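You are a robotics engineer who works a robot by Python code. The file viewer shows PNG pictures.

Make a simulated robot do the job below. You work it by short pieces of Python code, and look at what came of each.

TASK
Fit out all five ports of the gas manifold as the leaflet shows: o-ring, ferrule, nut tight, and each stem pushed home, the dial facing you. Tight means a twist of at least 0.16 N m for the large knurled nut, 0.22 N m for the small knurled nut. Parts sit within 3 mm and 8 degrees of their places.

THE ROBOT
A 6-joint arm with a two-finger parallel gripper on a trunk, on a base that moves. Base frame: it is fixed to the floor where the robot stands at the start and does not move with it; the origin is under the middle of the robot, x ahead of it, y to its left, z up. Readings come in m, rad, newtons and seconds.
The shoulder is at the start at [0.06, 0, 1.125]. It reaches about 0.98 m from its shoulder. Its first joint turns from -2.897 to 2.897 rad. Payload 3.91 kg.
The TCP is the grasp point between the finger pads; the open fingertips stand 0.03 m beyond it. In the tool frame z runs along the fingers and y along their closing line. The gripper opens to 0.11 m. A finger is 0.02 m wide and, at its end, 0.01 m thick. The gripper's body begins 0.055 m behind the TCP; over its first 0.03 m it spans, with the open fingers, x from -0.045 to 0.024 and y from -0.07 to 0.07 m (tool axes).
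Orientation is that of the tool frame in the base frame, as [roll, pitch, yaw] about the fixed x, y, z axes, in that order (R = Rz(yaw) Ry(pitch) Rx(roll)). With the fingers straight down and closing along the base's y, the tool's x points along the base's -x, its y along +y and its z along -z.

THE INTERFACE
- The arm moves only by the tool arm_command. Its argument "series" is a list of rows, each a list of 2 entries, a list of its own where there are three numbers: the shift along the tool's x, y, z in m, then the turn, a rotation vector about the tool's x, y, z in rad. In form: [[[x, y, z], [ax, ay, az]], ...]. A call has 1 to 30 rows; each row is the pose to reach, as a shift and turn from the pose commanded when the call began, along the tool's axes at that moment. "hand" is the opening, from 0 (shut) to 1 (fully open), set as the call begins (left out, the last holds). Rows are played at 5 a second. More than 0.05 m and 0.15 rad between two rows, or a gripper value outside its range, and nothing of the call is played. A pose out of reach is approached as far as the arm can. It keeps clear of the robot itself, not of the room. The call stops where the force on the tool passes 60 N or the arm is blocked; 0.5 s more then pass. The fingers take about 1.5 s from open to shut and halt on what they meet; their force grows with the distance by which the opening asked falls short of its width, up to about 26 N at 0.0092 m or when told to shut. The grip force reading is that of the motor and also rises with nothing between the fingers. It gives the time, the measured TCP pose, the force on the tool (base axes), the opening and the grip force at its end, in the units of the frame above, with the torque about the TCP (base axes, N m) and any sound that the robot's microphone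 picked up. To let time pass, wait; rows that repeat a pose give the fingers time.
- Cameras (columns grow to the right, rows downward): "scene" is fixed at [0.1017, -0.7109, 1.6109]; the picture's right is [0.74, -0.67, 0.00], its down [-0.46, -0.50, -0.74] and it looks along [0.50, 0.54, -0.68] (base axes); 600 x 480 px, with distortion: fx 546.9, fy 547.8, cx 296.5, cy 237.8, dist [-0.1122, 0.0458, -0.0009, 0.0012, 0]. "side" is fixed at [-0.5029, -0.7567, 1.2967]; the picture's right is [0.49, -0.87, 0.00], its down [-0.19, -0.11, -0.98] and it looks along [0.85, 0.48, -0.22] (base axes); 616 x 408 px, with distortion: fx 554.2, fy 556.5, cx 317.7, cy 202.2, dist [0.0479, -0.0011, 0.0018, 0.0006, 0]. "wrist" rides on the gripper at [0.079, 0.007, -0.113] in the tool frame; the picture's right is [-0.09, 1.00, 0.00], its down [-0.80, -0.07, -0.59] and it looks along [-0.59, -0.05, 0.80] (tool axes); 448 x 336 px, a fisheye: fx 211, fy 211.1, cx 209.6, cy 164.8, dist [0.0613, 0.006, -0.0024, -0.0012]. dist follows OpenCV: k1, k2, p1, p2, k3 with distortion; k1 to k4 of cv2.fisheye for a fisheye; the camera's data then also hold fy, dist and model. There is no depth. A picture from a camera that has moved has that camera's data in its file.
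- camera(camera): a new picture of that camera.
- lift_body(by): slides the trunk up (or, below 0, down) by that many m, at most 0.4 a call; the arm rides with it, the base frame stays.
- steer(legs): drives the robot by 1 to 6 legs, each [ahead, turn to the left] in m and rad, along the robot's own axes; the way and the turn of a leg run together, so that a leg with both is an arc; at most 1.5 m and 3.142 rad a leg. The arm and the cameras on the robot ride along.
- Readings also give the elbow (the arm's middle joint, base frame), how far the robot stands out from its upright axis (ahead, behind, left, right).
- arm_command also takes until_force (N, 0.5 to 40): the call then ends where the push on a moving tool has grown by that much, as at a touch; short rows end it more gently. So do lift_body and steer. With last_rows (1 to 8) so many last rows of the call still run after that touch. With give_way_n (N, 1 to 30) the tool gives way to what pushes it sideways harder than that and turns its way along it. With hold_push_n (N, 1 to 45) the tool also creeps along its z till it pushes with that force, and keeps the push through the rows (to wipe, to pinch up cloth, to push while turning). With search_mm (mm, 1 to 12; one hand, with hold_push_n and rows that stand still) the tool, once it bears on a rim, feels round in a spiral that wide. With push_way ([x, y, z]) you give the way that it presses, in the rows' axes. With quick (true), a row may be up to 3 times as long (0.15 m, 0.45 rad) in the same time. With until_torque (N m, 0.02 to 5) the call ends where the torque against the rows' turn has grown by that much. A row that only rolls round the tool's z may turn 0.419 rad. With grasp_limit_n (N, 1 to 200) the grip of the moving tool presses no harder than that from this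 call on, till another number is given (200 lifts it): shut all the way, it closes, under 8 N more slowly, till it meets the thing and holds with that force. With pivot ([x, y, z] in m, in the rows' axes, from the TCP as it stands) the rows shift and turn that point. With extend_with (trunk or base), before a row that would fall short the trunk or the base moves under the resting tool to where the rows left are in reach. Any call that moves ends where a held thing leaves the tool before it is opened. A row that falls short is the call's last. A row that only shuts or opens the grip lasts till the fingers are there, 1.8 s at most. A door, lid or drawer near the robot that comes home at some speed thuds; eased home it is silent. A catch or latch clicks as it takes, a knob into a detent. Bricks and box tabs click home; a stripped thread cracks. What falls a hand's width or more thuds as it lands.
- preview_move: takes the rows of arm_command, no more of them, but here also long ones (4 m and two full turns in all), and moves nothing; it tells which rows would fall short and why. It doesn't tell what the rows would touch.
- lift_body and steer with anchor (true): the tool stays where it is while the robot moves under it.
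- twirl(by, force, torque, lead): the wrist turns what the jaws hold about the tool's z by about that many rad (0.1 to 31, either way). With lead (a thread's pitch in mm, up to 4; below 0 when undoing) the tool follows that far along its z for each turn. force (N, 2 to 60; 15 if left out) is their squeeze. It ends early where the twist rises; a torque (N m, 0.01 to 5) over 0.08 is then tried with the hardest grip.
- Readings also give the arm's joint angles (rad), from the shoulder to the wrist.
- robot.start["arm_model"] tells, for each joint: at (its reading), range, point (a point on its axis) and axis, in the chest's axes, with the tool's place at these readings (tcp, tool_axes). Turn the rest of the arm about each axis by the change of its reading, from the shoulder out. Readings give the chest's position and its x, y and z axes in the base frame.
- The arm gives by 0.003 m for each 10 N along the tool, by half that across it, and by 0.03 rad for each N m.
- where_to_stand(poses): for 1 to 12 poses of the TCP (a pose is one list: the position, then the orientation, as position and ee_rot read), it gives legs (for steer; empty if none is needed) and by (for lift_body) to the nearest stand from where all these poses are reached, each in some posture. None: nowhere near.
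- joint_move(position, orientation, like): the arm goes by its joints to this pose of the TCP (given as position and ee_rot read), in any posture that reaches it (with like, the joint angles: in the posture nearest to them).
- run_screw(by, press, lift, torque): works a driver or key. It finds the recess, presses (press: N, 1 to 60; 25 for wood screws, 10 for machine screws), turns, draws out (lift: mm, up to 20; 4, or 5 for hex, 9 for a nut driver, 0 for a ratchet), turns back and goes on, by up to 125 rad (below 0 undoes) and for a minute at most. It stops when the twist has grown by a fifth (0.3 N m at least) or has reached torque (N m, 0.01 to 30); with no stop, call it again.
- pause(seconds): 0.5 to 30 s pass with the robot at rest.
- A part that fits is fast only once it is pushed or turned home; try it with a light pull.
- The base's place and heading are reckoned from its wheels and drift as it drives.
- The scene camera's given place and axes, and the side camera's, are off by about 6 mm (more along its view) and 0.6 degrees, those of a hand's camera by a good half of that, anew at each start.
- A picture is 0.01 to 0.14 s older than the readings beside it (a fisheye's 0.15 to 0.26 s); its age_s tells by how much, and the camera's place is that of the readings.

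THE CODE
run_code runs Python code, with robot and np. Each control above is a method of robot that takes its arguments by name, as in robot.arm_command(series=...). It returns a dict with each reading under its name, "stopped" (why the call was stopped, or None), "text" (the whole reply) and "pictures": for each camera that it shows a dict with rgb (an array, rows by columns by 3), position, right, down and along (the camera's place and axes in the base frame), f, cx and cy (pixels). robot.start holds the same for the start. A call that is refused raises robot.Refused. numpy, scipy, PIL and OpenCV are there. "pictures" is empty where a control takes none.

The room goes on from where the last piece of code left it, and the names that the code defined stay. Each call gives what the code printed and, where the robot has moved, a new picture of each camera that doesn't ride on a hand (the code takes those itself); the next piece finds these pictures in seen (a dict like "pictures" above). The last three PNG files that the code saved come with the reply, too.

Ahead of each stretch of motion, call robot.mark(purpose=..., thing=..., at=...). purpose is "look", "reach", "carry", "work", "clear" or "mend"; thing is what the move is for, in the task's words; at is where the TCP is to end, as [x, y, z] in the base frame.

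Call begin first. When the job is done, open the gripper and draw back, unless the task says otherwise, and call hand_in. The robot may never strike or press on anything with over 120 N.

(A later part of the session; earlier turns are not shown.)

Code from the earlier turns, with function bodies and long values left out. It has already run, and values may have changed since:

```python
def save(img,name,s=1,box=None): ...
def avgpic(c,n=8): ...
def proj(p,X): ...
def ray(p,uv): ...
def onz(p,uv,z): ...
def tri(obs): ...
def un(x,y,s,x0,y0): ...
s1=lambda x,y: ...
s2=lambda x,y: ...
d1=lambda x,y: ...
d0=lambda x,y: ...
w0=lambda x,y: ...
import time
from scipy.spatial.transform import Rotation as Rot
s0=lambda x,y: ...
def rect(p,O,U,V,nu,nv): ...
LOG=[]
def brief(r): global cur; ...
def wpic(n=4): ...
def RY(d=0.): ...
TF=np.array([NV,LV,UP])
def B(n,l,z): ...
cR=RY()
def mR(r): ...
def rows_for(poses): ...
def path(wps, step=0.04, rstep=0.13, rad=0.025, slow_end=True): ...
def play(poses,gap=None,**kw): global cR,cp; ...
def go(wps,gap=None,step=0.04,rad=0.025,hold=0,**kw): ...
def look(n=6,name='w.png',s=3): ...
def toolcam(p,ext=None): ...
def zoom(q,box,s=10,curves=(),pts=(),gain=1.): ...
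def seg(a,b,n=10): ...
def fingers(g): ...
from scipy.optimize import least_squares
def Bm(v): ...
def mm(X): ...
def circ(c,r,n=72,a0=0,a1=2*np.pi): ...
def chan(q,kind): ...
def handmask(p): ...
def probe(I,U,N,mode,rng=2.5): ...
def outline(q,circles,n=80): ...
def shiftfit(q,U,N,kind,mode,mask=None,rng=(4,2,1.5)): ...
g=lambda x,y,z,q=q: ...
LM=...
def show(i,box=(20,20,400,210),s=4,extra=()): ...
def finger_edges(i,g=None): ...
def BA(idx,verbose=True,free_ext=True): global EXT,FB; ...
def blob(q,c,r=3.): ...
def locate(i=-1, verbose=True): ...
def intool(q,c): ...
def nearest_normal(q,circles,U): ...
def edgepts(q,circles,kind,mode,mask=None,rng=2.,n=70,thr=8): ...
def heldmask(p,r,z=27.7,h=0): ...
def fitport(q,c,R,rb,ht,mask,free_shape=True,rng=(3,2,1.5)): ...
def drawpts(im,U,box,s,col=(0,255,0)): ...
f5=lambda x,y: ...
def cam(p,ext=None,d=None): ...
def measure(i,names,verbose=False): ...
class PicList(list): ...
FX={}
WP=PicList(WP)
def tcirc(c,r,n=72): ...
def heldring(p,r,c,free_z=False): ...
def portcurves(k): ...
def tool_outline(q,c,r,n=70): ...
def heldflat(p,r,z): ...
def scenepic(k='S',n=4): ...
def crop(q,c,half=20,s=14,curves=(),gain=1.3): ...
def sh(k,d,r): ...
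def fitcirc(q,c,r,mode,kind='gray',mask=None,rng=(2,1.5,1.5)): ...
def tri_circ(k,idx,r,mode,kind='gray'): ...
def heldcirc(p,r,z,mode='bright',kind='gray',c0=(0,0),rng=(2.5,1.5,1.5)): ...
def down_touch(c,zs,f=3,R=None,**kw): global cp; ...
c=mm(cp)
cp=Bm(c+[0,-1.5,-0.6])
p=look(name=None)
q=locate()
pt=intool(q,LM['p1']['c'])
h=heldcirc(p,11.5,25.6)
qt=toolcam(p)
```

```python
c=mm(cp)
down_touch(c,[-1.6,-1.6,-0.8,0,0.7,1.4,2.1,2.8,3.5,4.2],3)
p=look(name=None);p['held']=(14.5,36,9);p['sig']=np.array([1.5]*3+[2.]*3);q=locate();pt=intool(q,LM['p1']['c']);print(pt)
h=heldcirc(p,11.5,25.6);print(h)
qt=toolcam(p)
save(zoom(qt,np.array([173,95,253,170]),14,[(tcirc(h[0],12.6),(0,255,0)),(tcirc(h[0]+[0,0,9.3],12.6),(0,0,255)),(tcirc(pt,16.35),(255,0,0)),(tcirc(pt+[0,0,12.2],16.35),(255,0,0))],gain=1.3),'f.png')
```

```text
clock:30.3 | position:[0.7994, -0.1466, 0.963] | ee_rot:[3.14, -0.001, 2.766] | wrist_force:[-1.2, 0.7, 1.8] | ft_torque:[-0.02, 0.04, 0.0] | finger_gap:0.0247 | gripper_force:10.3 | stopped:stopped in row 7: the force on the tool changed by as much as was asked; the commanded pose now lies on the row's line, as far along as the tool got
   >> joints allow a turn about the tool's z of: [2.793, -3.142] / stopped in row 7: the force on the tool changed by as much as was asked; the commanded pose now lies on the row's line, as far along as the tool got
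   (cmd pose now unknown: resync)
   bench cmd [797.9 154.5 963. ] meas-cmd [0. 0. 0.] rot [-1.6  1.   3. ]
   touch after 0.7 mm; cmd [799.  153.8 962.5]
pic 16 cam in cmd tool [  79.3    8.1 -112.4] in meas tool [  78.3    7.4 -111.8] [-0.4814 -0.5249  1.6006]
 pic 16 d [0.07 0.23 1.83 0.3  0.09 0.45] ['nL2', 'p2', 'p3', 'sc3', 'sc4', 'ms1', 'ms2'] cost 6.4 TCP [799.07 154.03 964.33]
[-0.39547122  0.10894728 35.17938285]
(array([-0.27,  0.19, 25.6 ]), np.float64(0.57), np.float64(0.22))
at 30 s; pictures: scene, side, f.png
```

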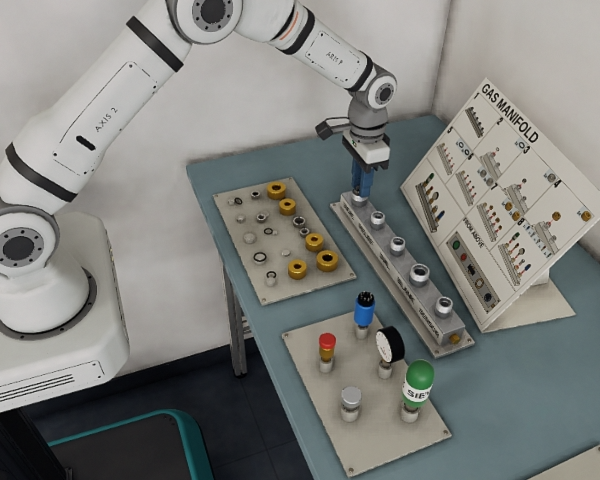

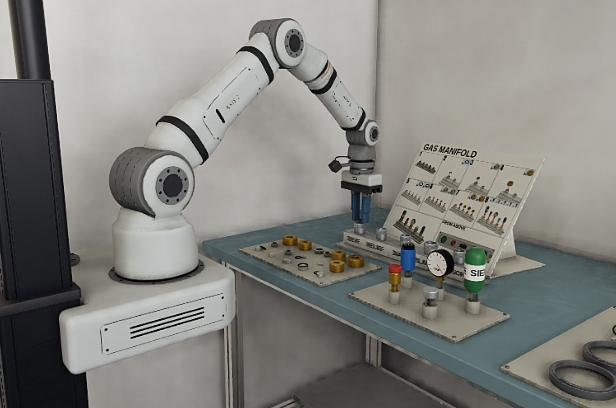

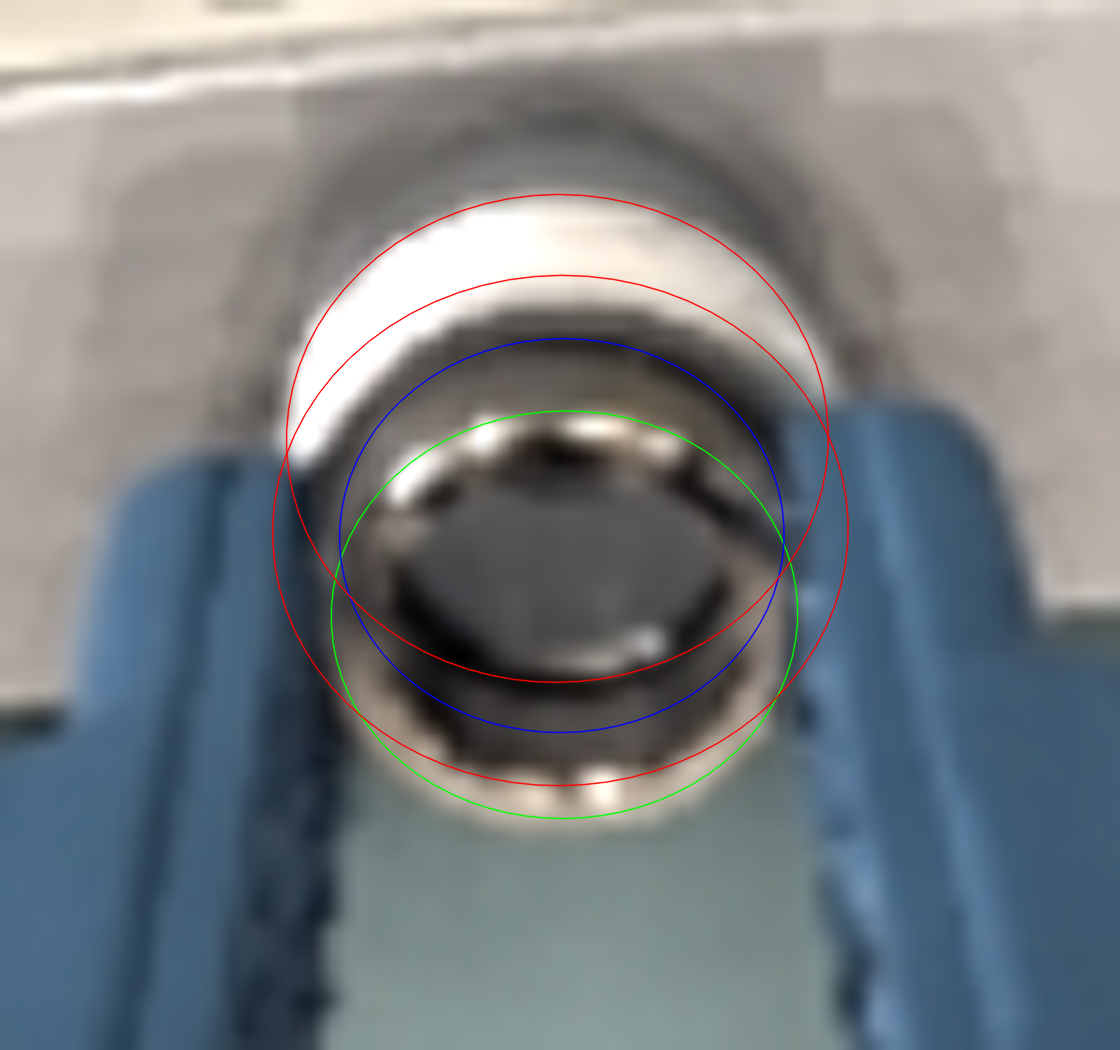

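```python
cp=Bm([799.0,153.8,963.3]);c=mm(cp)
robot.mark(purpose='clear',thing='large ferrule',at=Bm(c+[0,0,50]).tolist())
play([(Bm(c+[0,0,z]),RY()) for z in(0.3,0.3,0.3,4,18,38,50,50)],gap=0.04)
p=look(name=None);p['skip']=['p1'];q=locate()
L=LM['p1'];ft=L['c']+[0,0,9.6];print(fitcirc(q,ft,11.5,'bright'),ft)
cs=portcurves('p1')[:1]+[(circ(ft,12.6),(0,255,0))]
Sn=scenepic();Dn=scenepic('D')
save(np.vstack([np.hstack([crop(q,ft,20,12,gain=1.1),crop(Sn,ft,12,20),crop(Dn,ft,12,20)]),np.hstack([crop(q,ft,20,12,cs,gain=1.1),crop(Sn,ft,12,20,cs),crop(Dn,ft,12,20,cs)])]),'f.png')
```

```text
clock:32.7 | position:[0.8005, -0.1456, 1.013] | ee_rot:[3.14, -0.001, 2.766] | wrist_force:[0.3, 0.4, -0.2] | ft_torque:[0.01, -0.02, 0.02] | finger_gap:0.0398 | gripper_force:0.1 | stopped:None
   >> joints allow a turn about the tool's z of: [2.793, -3.142]
   bench cmd [ 799.   153.8 1013.3] meas-cmd [-0.4  2.  -0.3] rot [-1.6  1.   3. ]
pic 17 cam in cmd tool [  77.9    9.8 -112.7] in meas tool [  77.6    7.8 -112.9] [-0.4806 -0.5247  1.6019]
 pic 17 d [ 0.79  0.35  1.48  0.43 -1.11 -0.85] ['nL2', 'p2', 'p3', 'p4', 'sc3', 'sc4', 'sc6', 'ms1', 'ms2'] cost 13.6 TCP [ 799.79  154.15 1014.78]
(array([799.1590061 , 153.55957504, 938.75411446]), np.float64(11.69), np.float64(0.19), np.float64(0.9)) [799.46542062 154.14861562 938.75411446]
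at 33 s; pictures: scene, side, f.png
```

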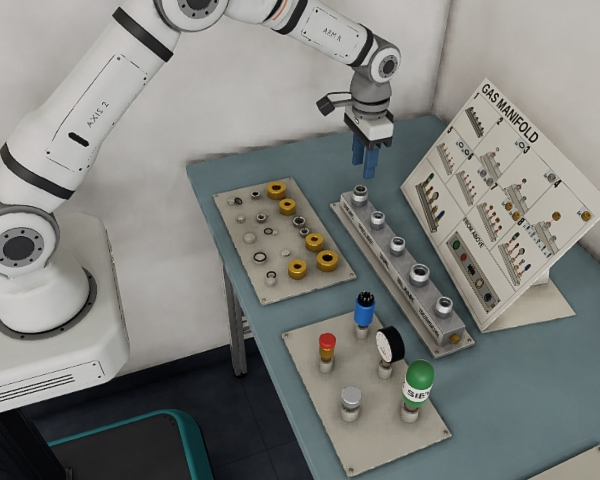

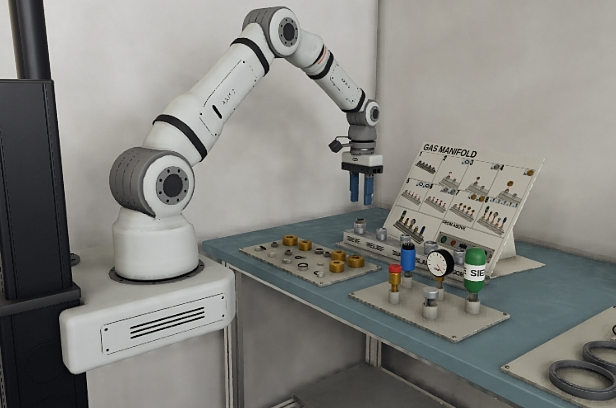

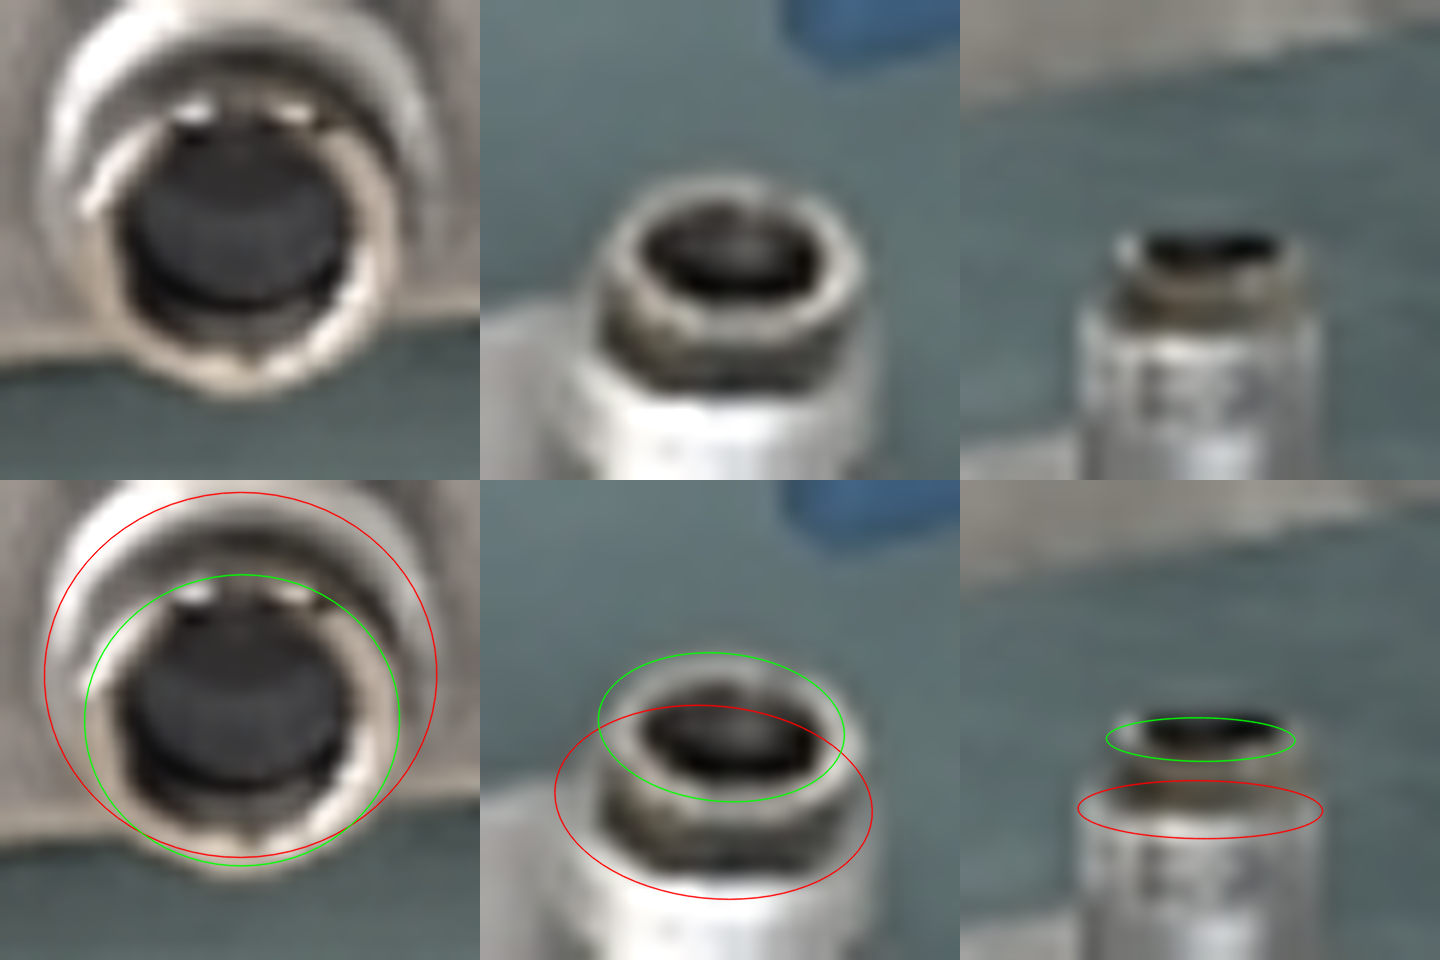

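```python
LM['p1']['gone']=8;WP[8]['obs'].pop('p1',None)
t=LM['nL1']['c']
robot.mark(purpose='reach',thing='large knurled nut',at=Bm([t[0],t[1],902]).tolist())
go([(Bm([t[0]+15,t[1]-15,985]),RY(1.4)),(Bm([t[0],t[1],945]),RY(np.pi/2))],gap=0.05,rad=0.04,hold=1)
p=look(name=None);q=locate()
save(show(-1,(20,10,400,200),4),'f.png')
```

```text
clock:35.9 | position:[0.7201, 0.0249, 0.944] | ee_rot:[-3.14, -0.005, -1.944] | wrist_force:[0.6, 0.2, 0.1] | ft_torque:[0.02, 0.01, 0.0] | finger_gap:0.0496 | gripper_force:0.0 | stopped:None
   >> joints allow a turn about the tool's z of: [4.014, -1.92]
   bench cmd [662.3 284.4 945. ] meas-cmd [-0.7  1.  -1. ] rot [1.6 5.  0.6]
pic 18 cam in cmd tool [  76.5    8.3 -111.3] in meas tool [  78.1    7.4 -111.9] [-0.4767 -0.5222  1.5967]
 pic 18 d [ 1.44  0.23 -0.8  -0.43 -0.47  3.48] ['nL1', 'nS1', 'sc2', 'ms1'] cost 11.7 TCP [663.73 284.59 944.2 ]
at 36 s; pictures: scene, side, f.png
```

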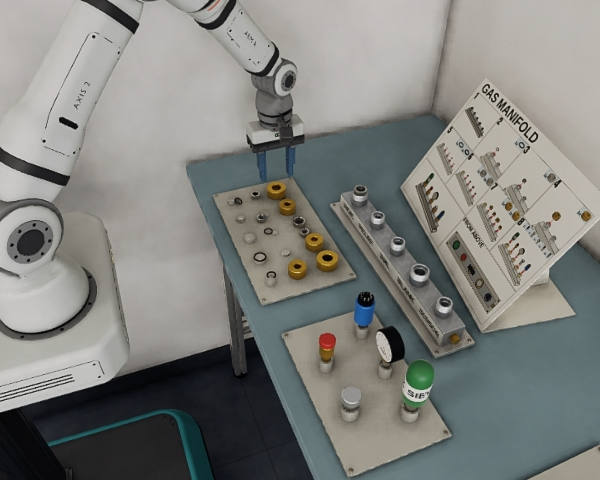

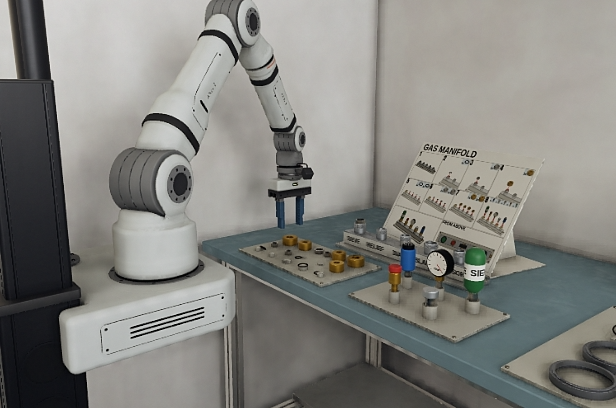

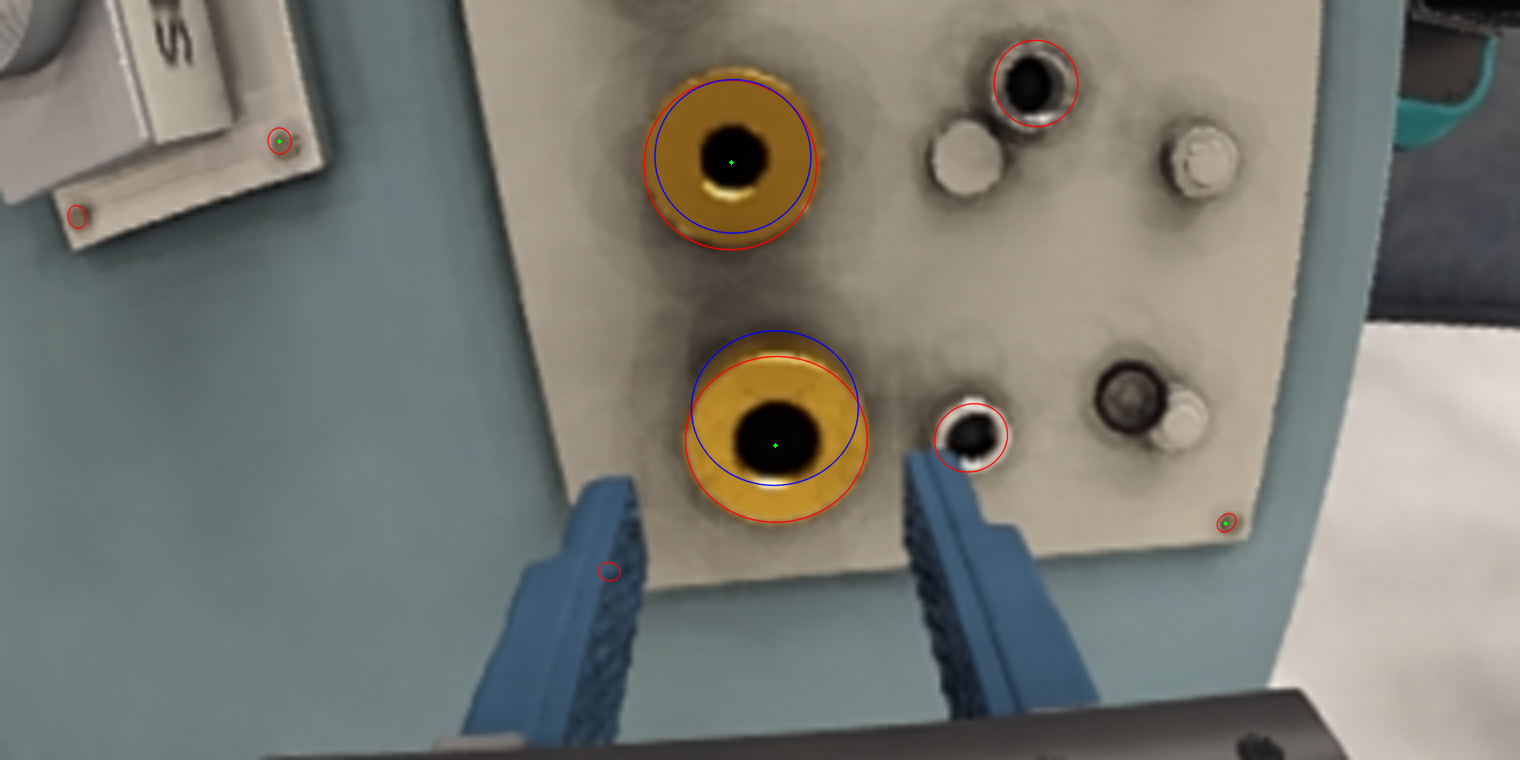

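```python
def rep(p):
    C=np.array([p['right'],p['down'],p['along']]).T;u_,_,v_=np.linalg.svd(C);return u_@v_
NOMR=Rot.from_matrix([WP[i]['tR'].T@rep(WP[i]) for i in range(len(WP))]).mean().as_matrix()
NOMP=np.mean([WP[i]['tR'].T@(WP[i]['position']-WP[i]['tp']) for i in range(len(WP))],axis=0)
print(Rot.from_matrix(NOMR).as_rotvec(),NOMP)
def prior(p,contact=False,stale=False):
    Rc=rep(p)@NOMR.T;pc=p['position']-Rc@NOMP
    r1=TF@Rot.from_matrix(p['tR']@p['cR'].T).as_rotvec();r2=TF@Rot.from_matrix(Rc@p['cR'].T).as_rotvec()
    a=TF@(p['tp']-p['cp']);b=TF@(pc-p['cp'])
    d=(a+b)/2 if contact else (a+b)/3
    p['d0']=np.r_[d,(r1+r2)/2]*1000;p['sig']=np.array([1.0 if stale else (.65 if contact else .55)]*3+[1.6 if stale else 1.0]*3)
    if stale: p['sig'][2]=1.8
    return np.round(np.r_[a,b,r1,r2]*1000,1)
for i in range(len(WP)): print(i,prior(WP[i],i in(7,13,14,15,16),i in(1,2,3,5,6,8,9,10,11)),np.round(WP[i]['d']*1000,1))
_chan=chan
def chan(q,kind):
    f=q['f32'] if 'f32' in q else q['rgb'].astype(np.float32)
    if kind in 'RGB': return f[...,'RGB'.index(kind)]
    if kind=='RB': return f[...,0]-f[...,2]
    return _chan(q,kind)
q=cam(WP[18])
for k,rh in(('nL1',10),('nS1',6.8)):
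    L=LM[k]
    print(k,L['c'].round(2),fitcirc(q,L['c'],rh,'up','R'))
    for kind,mode in(('B','up'),('RB','down'),('yellow','down')):
        U,N=outline(q,[(L['c'],L['r']),(L['c']-[0,0,L['h']],L['r'])]);print(kind,shiftfit(q,U,N,kind,mode,handmask(WP[18])))
save(np.hstack([crop(q,LM['nL1']['c'],30,12),crop(q,LM['nS1']['c'],30,12)]),'f.png')
```

```text
[-0.48252527 -0.52617127  1.59695522] [ 0.07888186  0.00706884 -0.11213012]
0 [ 0.   0.   0.  -1.4  0.7 -0.5 -0.4 -0.  -0.  -1.1  0.8 -0.2] [ 1.1  0.  -0.9 -2.4 -4.1 -2. ]
1 [-1.4  1.6 -0.3 -1.7  2.7 -1.1  0.6 -0.  -1.   3.6  0.2 -4. ] [-0.3  0.5 -0.4  0.4  0.3 -1.1]
2 [-0.   1.1 -0.4  0.2  0.1 -0.7  1.6  1.  -2.   0.7  0.2 -1.7] [0.4 0.1 1.6 0.3 0.1 0.5]
3 [-1.   0.9 -2.2 -1.2  1.2  0.2  2.6 -0.  -4.  -0.7  1.3 -0.5] [-0.5 -0.4 -0.1  1.3  0.7  0.3]
4 [-0.6  1.2  0.1  0.5  0.9 -0.3  2.6  1.  -4.   0.8  0.6 -1.3] [-0.5 -0.4 -0.6  1.1  0.7 -0.3]
5 [-1.   0.7 -1.  -1.3  1.3  0.   1.6  2.   1.   0.6  2.  -1.3] [-0.6 -0.1  0.5  0.8  1.5 -1.3]
6 [-0.1  1.8 -1.1  1.1  1.5 -0.4  1.6  3.  -2.   1.8  1.9 -1.1] [0.7 0.4 0.3 0.6 0.4 0.8]
7 [ 0.8  0.3  0.1  0.3  0.7  0.7  1.6  1.  -2.   1.6  1.2 -3.7] [0.9 0.5 1.1 0.2 0.  0.9]
8 [ 0.1  1.  -0.7  0.5  0.3 -0.6  1.6  1.  -2.   1.1  1.2 -2.5] [ 1.4 -0.4 -0.2  1.3 -1.3 -1.9]
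9 [-1.   0.6 -1.  -0.4  0.8 -1.4  1.6  1.  -2.   1.   0.9 -0.4] [ 0.7 -0.5 -0.7 -0.9  0.2 -2.8]
10 [ 0.6  0.6 -0.7 -0.2  0.8 -0.5 -0.6  3.  -2.  -0.6  1.6 -1.7] [ 0.2 -0.4 -0.8 -0.4  0.6 -1.2]
11 [ 1.2  0.1  0.3  1.   0.7  1.3 -0.6  3.  -2.   2.1  2.  -1.5] [ 2.1 -0.5  3.6 -1.4  0.9  0. ]
12 [ 0.1 -0.8 -1.1  0.9 -0.4 -0.9 -0.6  3.  -2.  -0.   3.6 -2.6] [ 1.4 -1.4  0.9 -0.5 -0.2 -0.2]
13 [ 0.6  0.4  2.4 -0.8 -1.1  0.3 -0.6  3.  -2.   0.7  1.3 -2.4] [ 0.5 -1.2  2.   0.2 -0.4 -0. ]
14 [ 0.   1.3  3.1 -0.4  0.5  2.1 -0.6  3.  -2.   1.2  2.7 -2.3] [ 0.3 -0.1  4.   0.1  0.1 -0.4]
15 [ 0.   2.5  0.3 -1.1  1.5 -0.6  2.6 -0.  -1.   2.   0.1 -1.8] [ 0.4  1.2  1.3  2.1 -0.7 -1. ]
16 [-1.1  0.7  0.5 -0.6  0.9  0.1  1.6  1.  -3.   1.2  1.7 -3.1] [0.1 0.2 1.8 0.3 0.1 0.4]
17 [-0.4  2.  -0.3  0.7  2.6  0.4  1.6  1.  -3.   1.3  2.4 -4.3] [ 0.8  0.3  1.5  0.4 -1.1 -0.8]
18 [-0.7  1.  -1.  -1.1  1.7 -1.3 -5.  -1.6 -0.6 -6.2 -1.2  0.9] [ 1.4  0.2 -0.8 -0.4 -0.5  3.5]
nL1 [662.29 284.36 885.58] (array([662.05060955, 283.93038077, 885.57850224]), np.float64(9.66), np.float64(0.11), np.float64(1.0))
B (array([-0.42951485,  0.80521357,  1.05014004]), np.float64(0.4663789848010605), np.float64(0.95))
RB (array([ 0.08091141,  0.20856246, -0.19832457]), np.float64(0.10512325542062656), np.float64(1.0))
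yellow (array([-0.28340105,  0.4486274 ,  0.2916341 ]), np.float64(0.2251761582664181), np.float64(1.0))
nS1 [666.44 224.25 884.1 ] (array([665.63084007, 222.66314201, 884.10090198]), np.float64(6.44), np.float64(0.1), np.float64(1.0))
B (array([ 0.63474651, -0.35080041,  1.12662965]), np.float64(0.376454054390447), np.float64(1.0))
RB (array([ 0.69737902, -1.89510983,  0.82763621]), np.float64(0.11004558943321169), np.float64(1.0))
yellow (array([ 0.43883256, -0.95654367,  0.82679666]), np.float64(0.23416486774253353), np.float64(1.0))
at 36 s; pictures: f.png
```

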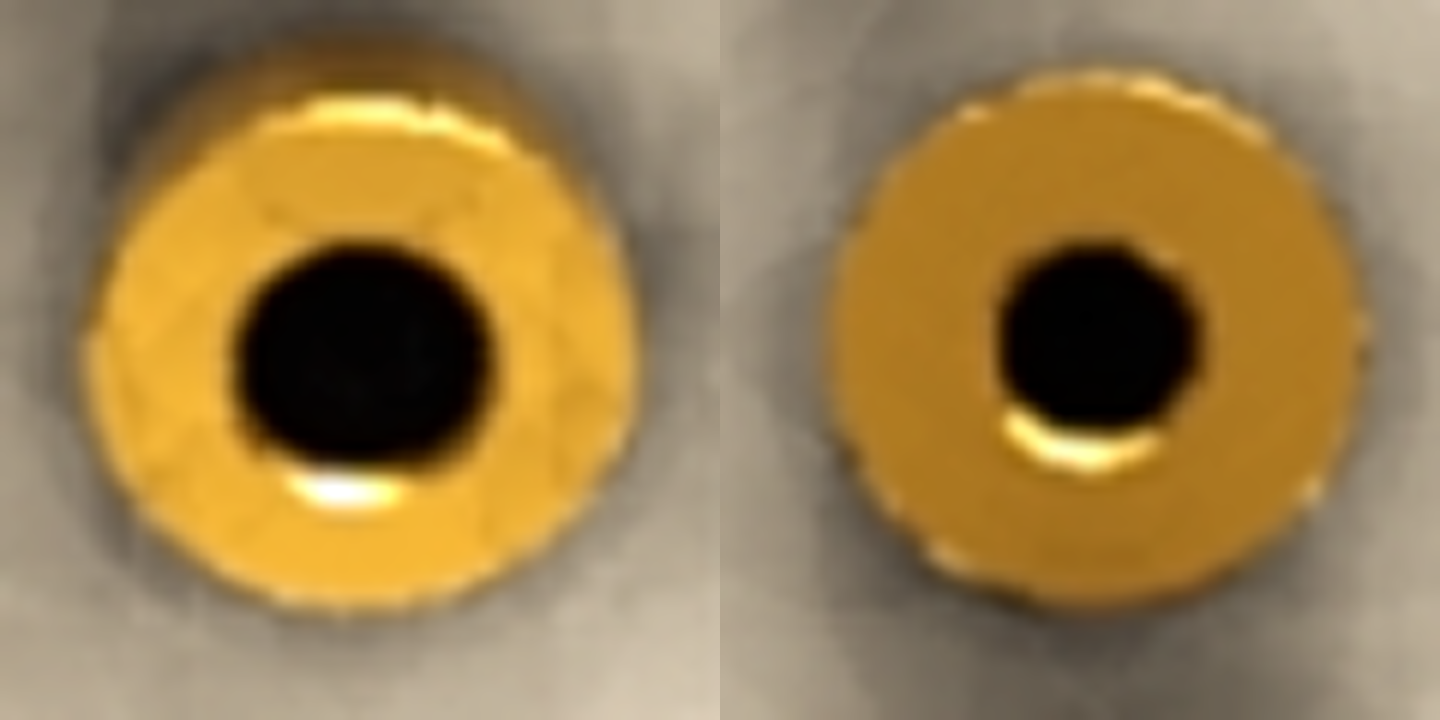

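```python
_measure=measure
for k in('nL1','nL2','nS1','nS2','nS3'): LM[k]['t']='hole';LM[k]['R']=20.1 if 'L' in k else 17.0;LM[k]['r']=9.6 if 'L' in k else 6.4
for k in('fL1','fS1','fS2','fS3'): LM[k]['c'][2]=875.3;LM[k]['r']=11.4 if 'L' in k else 8.2
LM['fL2']['r']=11.4
def measure(i,names,verbose=False):
    p=WP[i];_measure(i,[k for k in names if LM[k]['t'] not in('hole','ferrule')],verbose)
    q=cam(p);fx=p.get('fixed');ob=p['obs'];ti=0 if fx else i
    m=np.zeros(p['rgb'].shape[:2],bool) if fx else (heldmask(p,*p['held']) if 'held' in p else handmask(p))
    for k in names:
        L=LM[k]
        if L['t'] not in('hole','ferrule'): continue
        ob.pop(k,None)
        if not(L.get('since',0)<=ti<L.get('gone',9999)) or k in p.get('skip',()): continue
        u=proj(q,Bm(L['c']))[0]
        if not(12<u[0]<m.shape[1]-28 and 8<u[1]<m.shape[0]-6) or m[int(u[1]),int(u[0])]: continue
        U,N=outline(q,[(L['c'],L['r'])]);res=shiftfit(q,U,N,*(('R','up') if L['t']=='hole' else('gray','bright')),m,(2.5,1.5,1.5))
        if res is None or res[2]<.75: continue
        v=Bm(L['c'])-q['position'];ang=np.arccos(-v[2]/np.linalg.norm(v))
        ob[k]=(u+res[0][:2],(0.15 if L['t']=='hole' else 0.25)*(1+3*max(0,ang-.5)))
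FX['D']['skip']+=['fL1','fL2','fS1','fS2','fS3','nL2']
WP[18]['d']=np.zeros(6)
IDX=list(range(len(WP)))+['S']
SAMEZ=[['sc1','sc2','sc3','sc4','sc5','sc6'],['rL1','rL2'],['rS1','rS2'],['p1','p2','p3','p4','p5'],['ms1','ms2']]
def locate(i=-1,verbose=True):
    i=i%len(WP);p=WP[i];p.setdefault('d',p.get('d0',np.zeros(6))/1000)
    for it in range(3):
        measure(i,LM);ks=list(p['obs'])
        if not ks: break
        X=Bm(np.array([LM[k]['c'] for k in ks]));U=np.array([p['obs'][k][0] for k in ks]);s=np.array([p['obs'][k][1] for k in ks])[:,None]
        f=least_squares(lambda d:np.r_[((proj(cam(p,None,d/1000),X)-U)/s).ravel(),(d-p.get('d0',0)-DB)/p.get('sig',np.array([.8]*3+[2.]*3))],np.zeros(6),loss='soft_l1',f_scale=2.);p['d']=f.x/1000
    if verbose and ks: print(' pic',i,'d',np.round(p['d']*1000,2),'prior',np.round(p.get('d0',0),1),ks,'cost',round(f.cost,1),'TCP',np.round(mm(cam(p)['tp']),2))
    return cam(p)
DB=np.zeros(6)
locate(18)
t0=time.time()
for it in range(2):
    for i in IDX: measure(i,LM)
    BA(IDX,it==1)
print(time.time()-t0)
```

```text
pic 18 d [ 1.7   1.22 -0.97 -5.65 -1.23  1.41] prior [-0.6  0.9 -0.8 -5.6 -1.4  0.1] ['sc2', 'ms1', 'nL1', 'nS1', 'fS1'] cost 32.5 TCP [663.99 285.58 944.03]
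EXT [  77.8     4.55 -114.38 -479.05 -521.68 1601.08   -0.99] sd [0.38 0.22 0.85 1.61 1.56 1.4  0.18] cost 147.0 574
 pic 0 d [ 1.32  0.68 -1.15 -1.21 -0.72 -1.69] 24 {'sc2': [-0.55, 0.6], 'fL2': [-0.04, -0.43]}
 pic 1 d [-1.18  1.32 -1.07  1.39  0.12 -2.66] 17 {'sc4': [0.46, -0.14]}
 pic 2 d [-0.42  0.88  0.84  1.29  1.01 -0.99] 9 {}
 pic 3 d [-1.42  0.38 -0.87  1.82  1.06 -1.41] 7 {'sc1': [0.14, 0.71]}
 pic 4 d [-1.44  0.34 -1.26  1.8   1.06 -2.23] 6 {'sc1': [0.15, 0.56]}
 pic 5 d [-1.47  0.67 -0.29  1.96  2.89 -1.66] 10 {'ms1': [-0.79, 0.3]}
 pic 6 d [-0.05  1.07 -0.67  1.71  3.11 -1.08] 6 {'ms1': [-0.14, -0.51]}
 pic 7 d [ 0.16  1.09  0.17  1.44  1.5  -1.34] 6 {'sc4': [0.03, 0.47], 'ms1': [-0.15, -0.51], 'ms2': [0.02, -0.56]}
 pic 8 d [ 0.64  0.47 -1.16  1.98  0.82 -2.85] 9 {'ms1': [-1.14, 0.9], 'ms2': [0.55, -0.46]}
 pic 9 d [-0.25  0.23 -1.54  0.13  1.02 -3.67] 16 {'sc1': [-0.21, -0.35], 'sc3': [-0.48, 0.48]}
 pic 10 d [-0.75  0.36 -1.52  0.62  2.44 -2.56] 8 {'sc1': [-0.37, -0.46], 'fS1': [-0.4, 0.14]}
 pic 11 d [ 1.38  0.22  2.67 -0.03  2.94 -1.67] 7 {}
 pic 12 d [ 0.71 -0.52 -0.21 -0.24  3.05 -2.5 ] 7 {'ms2': [-0.35, 0.41]}
 pic 13 d [-0.28 -0.3   1.09  0.39  2.03 -2.13] 7 {'ms2': [-0.2, 0.43]}
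 pic 14 d [-0.48  0.71  3.06  0.39  2.85 -2.45] 7 {}
 pic 15 d [-0.57  2.07  0.37  2.79 -0.27 -2.32] 7 {'sc4': [-0.17, -0.54], 'ms1': [0.41, -0.0], 'ms2': [-0.09, 0.79]}
 pic 16 d [-0.8   1.06  0.98  1.09  1.68 -2.05] 7 {'sc4': [-0.06, 0.42], 'ms1': [0.45, -0.1]}
 pic 17 d [ 0.32  1.07  0.44  1.21  1.68 -2.81] 9 {'sc3': [0.01, -0.41], 'ms1': [-0.77, 0.95], 'ms2': [1.01, -0.01]}
 pic 18 d [-0.07  0.91 -0.75 -5.51 -1.41 -0.04] 5 {}
 pic S d [ 0.64 -8.94  3.83  0.81 -8.82  3.52] 23 {'sc2': [0.26, 0.35], 'sc4': [0.26, 0.5], 'fL2': [-0.33, 0.44]}
  sc1 [537.91  -0.19 864.66]
  sc2 [535.22 325.87 864.69]
  sc3 [710.28 328.13 864.66]
  sc4 [712.98   1.74 864.69]
  sc5 [549.14 -90.34 864.69]
  sc6 [704.37 -89.34 864.68]
  rL1 [561.43 162.99 874.34]
  rL2 [562.21  98.75 874.37]
  rS1 [569.62  52.21 866.34]
  rS2 [603.91 172.35 866.36]
  nS3 [617.55  40.7  883.44]
  nL1 [660.71 285.06 883.98]
  nS1 [664.17 222.91 883.87]
  nS2 [675.85  99.5  883.87]
  nL2 [679.23  42.21 883.7 ]
  p1 [798.15 154.93 928.96]
  p2 [799.41  74.6  928.96]
  p3 [800.32  -5.91 928.97]
  p4 [801.17 -85.99 928.96]
  p5 [ 801.99 -166.26  928.96]
  ms1 [765.79 202.26 868.67]
  ms2 [829.97 204.7  868.67]
  fL2 [615.01  98.87 874.93]
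  fL1 [671.49 171.94 875.24]
  fS1 [613.9  291.79 875.05]
  fS2 [600.77 210.93 875.76]
  fS3 [670.04 138.02 874.59]
22.84601902961731
at 36 s; pictures: none, as the robot has not moved
```

```python
def lk(held=None,contact=False,skip=None,verbose=True):
    p=look(name=None);prior(p,contact)
    if held: p['held']=held
    if skip: p['skip']=skip
    return p,locate(-1,verbose)
def aim(q,true_xyz):   # commanded position that should give this true TCP position
    return np.array(true_xyz)+(mm(cp)-mm(q['tp']))
q=cam(WP[18]);t=aim(q,[*LM['nL1']['c'][:2],903]);R=RY(np.pi/2)
go([(Bm(t+[0,0,20]),R),(Bm(t),R)],gap=0.047,step=0.02,hold=1)
p,q=lk();print(intool(q,LM['nL1']['c']))
L=LM['nL1'];save(crop(q,L['c'],45,12,[(circ(L['c'],9.6),(255,0,0)),(circ(L['c']+[0,0,.6],20.1),(255,0,0)),(circ(L['c']-[0,0,19],20.1),(0,0,255))]),'f.png')
```

```text
clock:37.2 | position:[0.7194, 0.027, 0.904] | ee_rot:[3.142, -0.005, -1.944] | wrist_force:[-0.1, 0.6, 0.5] | ft_torque:[0.03, -0.01, 0.04] | finger_gap:0.0467 | gripper_force:0.1 | stopped:None
   >> joints allow a turn about the tool's z of: [4.014, -1.92]
   bench cmd [660.8 284.2 903.8] meas-cmd [-0.6  2.9  0.2] rot [0.4 5.  0.6]
pic 19 cam in cmd tool [  75.2    7.1 -112.5] in meas tool [  78.7    6.4 -111.9] [-0.476  -0.5215  1.5983]
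 pic 19 d [-0.21  2.47 -1.45 -5.82 -0.68 -0.48] prior [-0.2  1.9  0.  -6.1 -0.6 -0.5] ['sc2', 'ms1', 'nL1', 'nS1'] cost 6.6 TCP [660.58 286.62 902.3 ]
[ 1.45688963 -0.12401419 18.32914631]
at 37 s; pictures: scene, side, f.png
```

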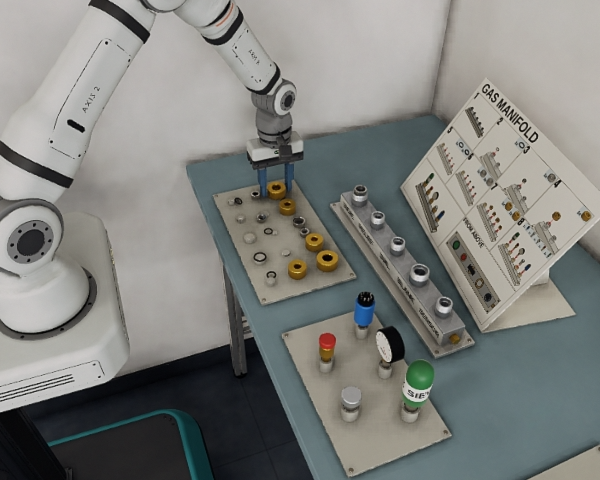

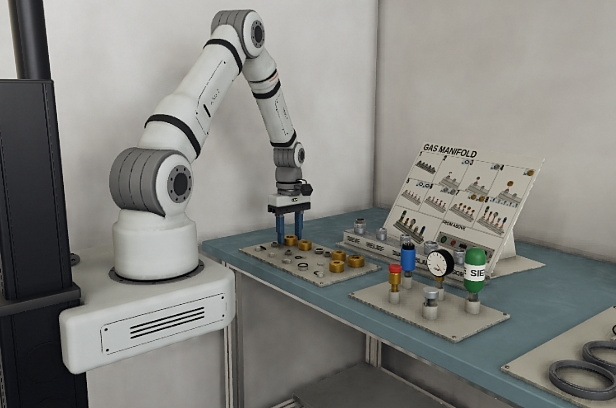

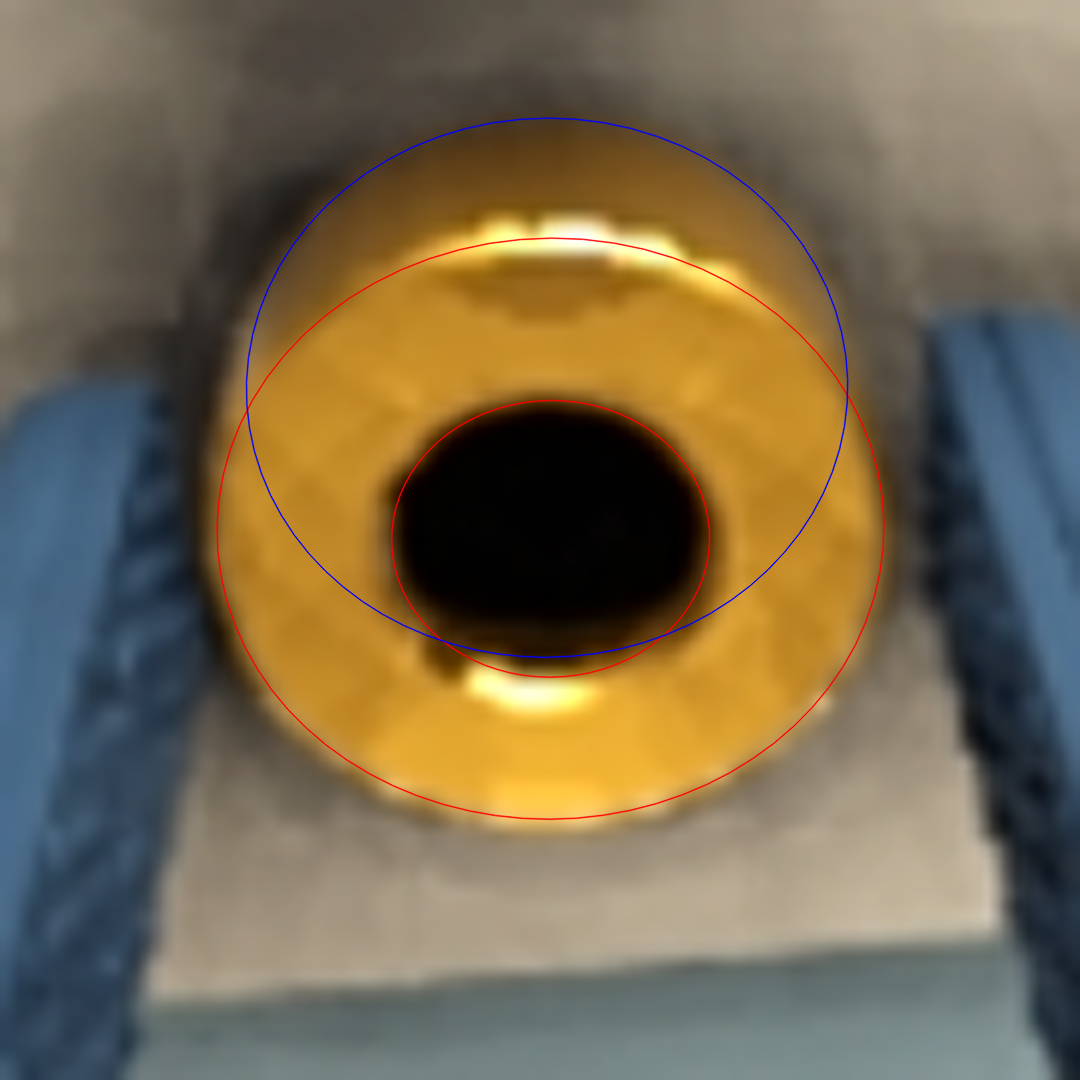

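```python
t=mm(cp)+[0,-1.5,0.3]
play([(Bm(t),R)]*4,gap=0.0,grasp_limit_n=15)
LM['nL1']['gone']=len(WP)
p,q=lk();nz=intool(q,LM['nL1']['c']);print(nz,heldcirc(p,9.6,nz[2],'up','R'))
```

```text
clock:38.1 | position:[0.7191, 0.0241, 0.9038] | ee_rot:[-3.138, 0.004, -1.945] | wrist_force:[0.3, -0.2, 0.6] | ft_torque:[0.01, 0.03, -0.03] | finger_gap:0.0409 | gripper_force:15.0 | stopped:None
   >> mean force: [0.14, -0.23, 0.95] / joints allow a turn about the tool's z of: [4.014, -1.92]
   bench cmd [660.8 282.7 904.1] meas-cmd [ 0.2  1.6 -0.3] rot [ 3.6 -4.   1.6]
pic 20 cam in cmd tool [  76.9    8.3 -112.1] in meas tool [  78.     8.  -112.7] [-0.4802 -0.5334  1.5973]
 pic 20 d [-0.54  2.03 -1.28  3.6  -4.64 -1.84] prior [-0.1  1.3  0.   3.4 -4.5 -2.2] ['sc2', 'ms1', 'nS1'] cost 6.7 TCP [660.25 284.68 902.77]
[-0.31140658 -0.37395012 18.79004017] (array([-0.08,  0.05, 18.79]), np.float64(0.14), np.float64(0.19))
at 38 s; pictures: scene, side
```

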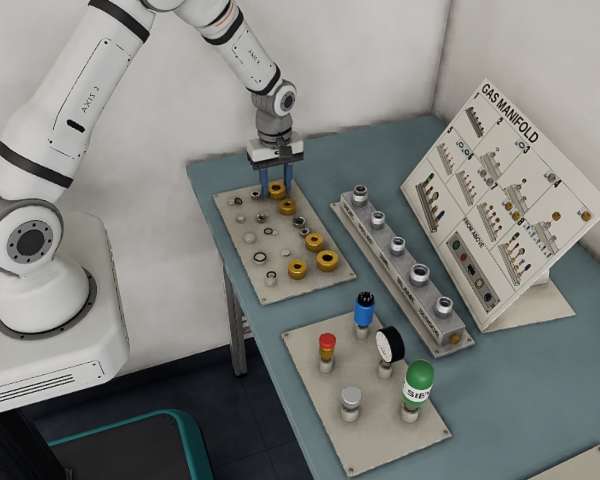

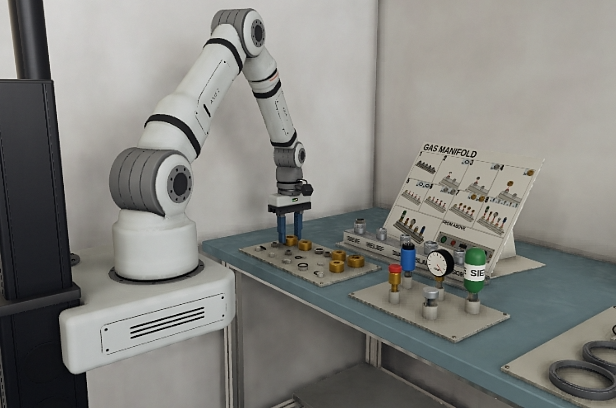

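```python
P1=LM['p1']['c'].copy()
robot.mark(purpose='carry',thing='large knurled nut',at=Bm([P1[0],P1[1],967]).tolist())
c=mm(cp);t=P1+[0,-1.6,0]
ps=path([(Bm(c+[0,0,55]),R),(Bm([750,200,1010]),R),(Bm([t[0],t[1],1010]),R),(Bm([t[0],t[1],992]),R)],rad=0.03)
ps+=[(Bm([t[0],t[1],z]),R) for z in(985,979,975,974,974)]
play(ps)
p,q=lk(held=(22,38,20));pt=intool(q,P1);print(pt,heldcirc(p,9.6,18.8,'up','R'))
save(show(-1,(20,10,400,200),4,[(circ(P1-[0,0,12.2],16.35),(0,255,0)),(circ(P1-[0,0,25],15.9),(0,255,0))]),'f.png')
```

```text
clock:41.0 | position:[0.7996, -0.1468, 0.973] | ee_rot:[-3.138, 0.004, -1.943] | wrist_force:[0.2, -0.2, -1.2] | ft_torque:[0.04, 0.04, 0.03] | finger_gap:0.0409 | gripper_force:15.9 | stopped:None
   >> joints allow a turn about the tool's z of: [4.363, -1.571]
   bench cmd [798.2 153.3 974. ] meas-cmd [ 0.  1. -1.] rot [ 3.6 -4.  -0.4]
pic 21 cam in cmd tool [  78.5    7.6 -111.8] in meas tool [  79.1    7.3 -113.1] [-0.4827 -0.5332  1.5968]
 pic 21 d [ 0.6   0.76 -0.66  5.01 -6.35 -3.33] prior [ 0.   0.6 -0.3  4.2 -3.8 -0.8] ['rL2', 'rS1', 'rS2', 'p2', 'nS1', 'nS2', 'fL1', 'fS2', 'fS3'] cost 19.5 TCP [798.75 154.09 973.34]
[-0.61106979  0.88007156 44.38052307] (array([ 0.03,  0.37, 18.8 ]), np.float64(0.67), np.float64(0.27))
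at 41 s; pictures: scene, side, f.png
```

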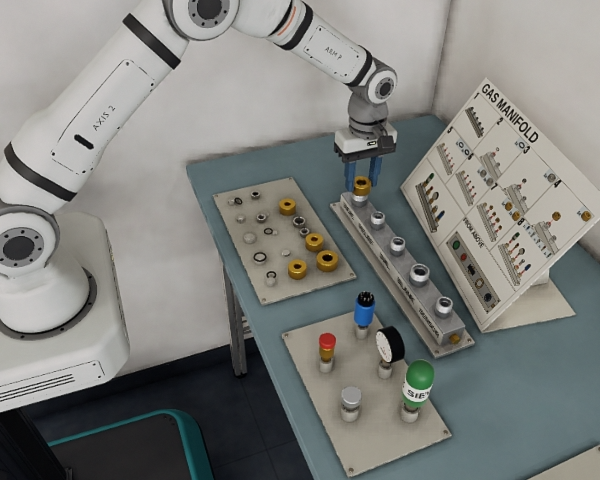

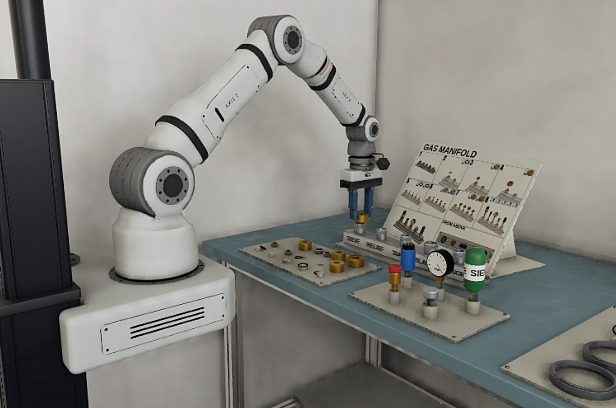

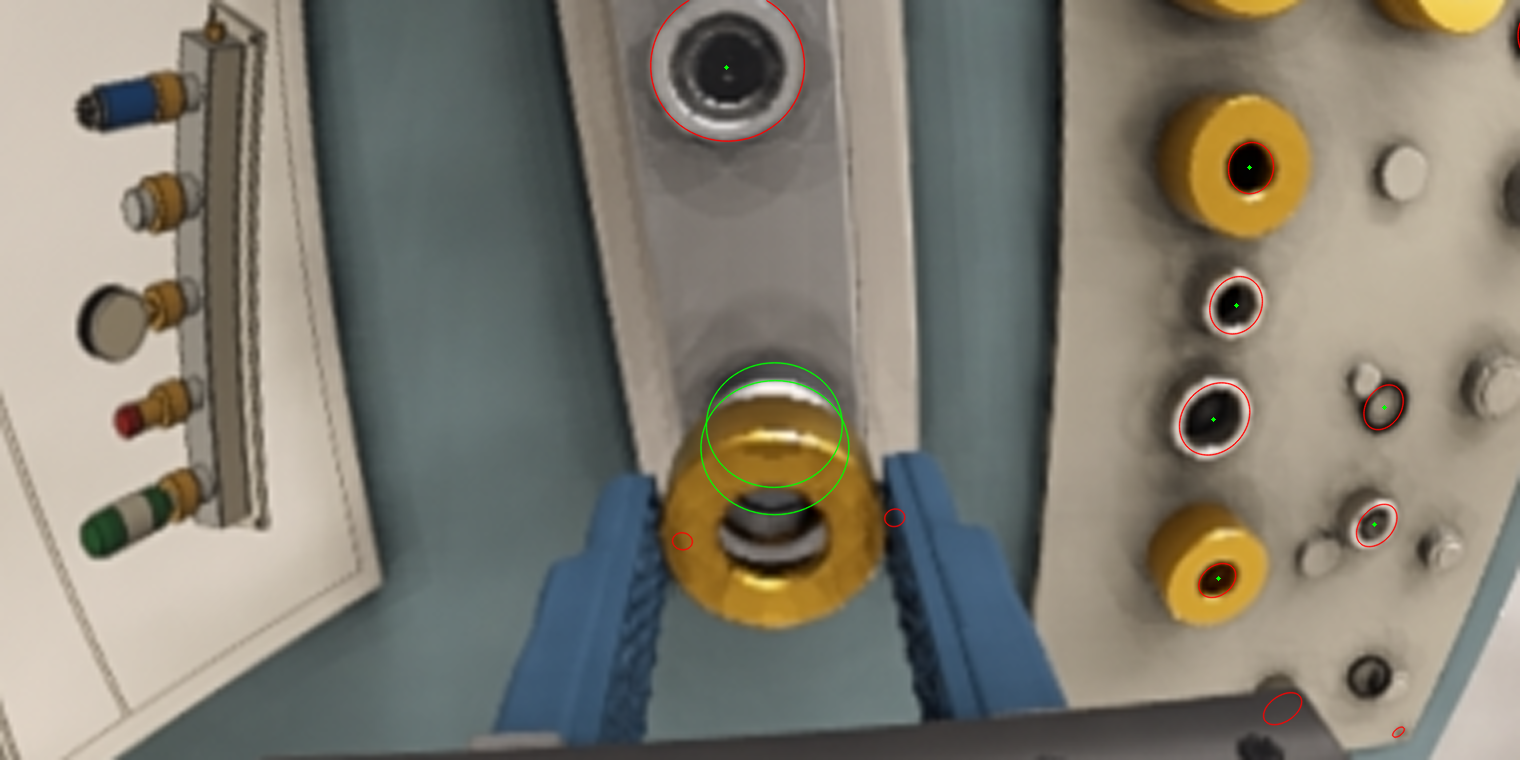

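```python
def down_touch(c,zs,f=3,R=None,**kw):
    global cp
    R=cR.copy() if R is None else R
    r=play([(Bm(c-[0,0,z]),R) for z in zs],until_force=f,**kw)
    if r['stopped']:
        pc=robot.camera(camera='wrist')['pictures']['wrist'];zc=(pc['position']-rep(pc)@NOMR.T@NOMP)[2]
        cp=Bm([c[0],c[1],(zc+r['position'][2])*500]);LOG[-1]['cp']=cp.copy();print('   touch; cmd',mm(cp).round(1))
    return r
c=mm(cp)+[-0.7,0.6,0]
down_touch(c,np.arange(1,16)*1.0,3)
p,q=lk(held=(22,38,20),contact=True);pt=intool(q,P1);print(pt)
save(np.hstack([crop(q,P1,40,9,[(circ(P1-[0,0,12.2],16.35),(0,255,0))]),crop(scenepic('D'),P1+[0,0,8],18,20)]),'f.png')
```

```text
clock:43.4 | position:[0.7992, -0.1464, 0.9662] | ee_rot:[-3.14, 0.004, -1.943] | wrist_force:[1.0, -0.1, -0.3] | ft_torque:[0.05, 0.04, 0.02] | finger_gap:0.041 | gripper_force:15.0 | stopped:stopped in row 9: the force on the tool changed by as much as was asked; the commanded pose now lies on the row's line, as far along as the tool got
   >> joints allow a turn about the tool's z of: [4.363, -1.571] / stopped in row 9: the force on the tool changed by as much as was asked; the commanded pose now lies on the row's line, as far along as the tool got
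   (cmd pose now unknown: resync)
   bench cmd [797.7 154.6 966.2] meas-cmd [0. 0. 0.] rot [ 1.6 -4.  -0.4]
   touch; cmd [797.5 153.9 966. ]
pic 22 cam in cmd tool [  77.9    7.1 -111.6] in meas tool [  78.1    7.2 -111.7] [-0.4837 -0.53    1.5963]
 pic 22 d [ 1.16  0.29 -0.67  4.44 -4.9  -2.82] prior [ 0.2  1.   0.   3.6 -1.7 -0. ] ['rL2', 'rS1', 'rS2', 'p2', 'nS1', 'nS2', 'fL1', 'fS2', 'fS3'] cost 22.3 TCP [798.61 154.22 965.29]
[-0.54491376  0.63497221 36.33458926]
at 43 s; pictures: scene, side, f.png
```

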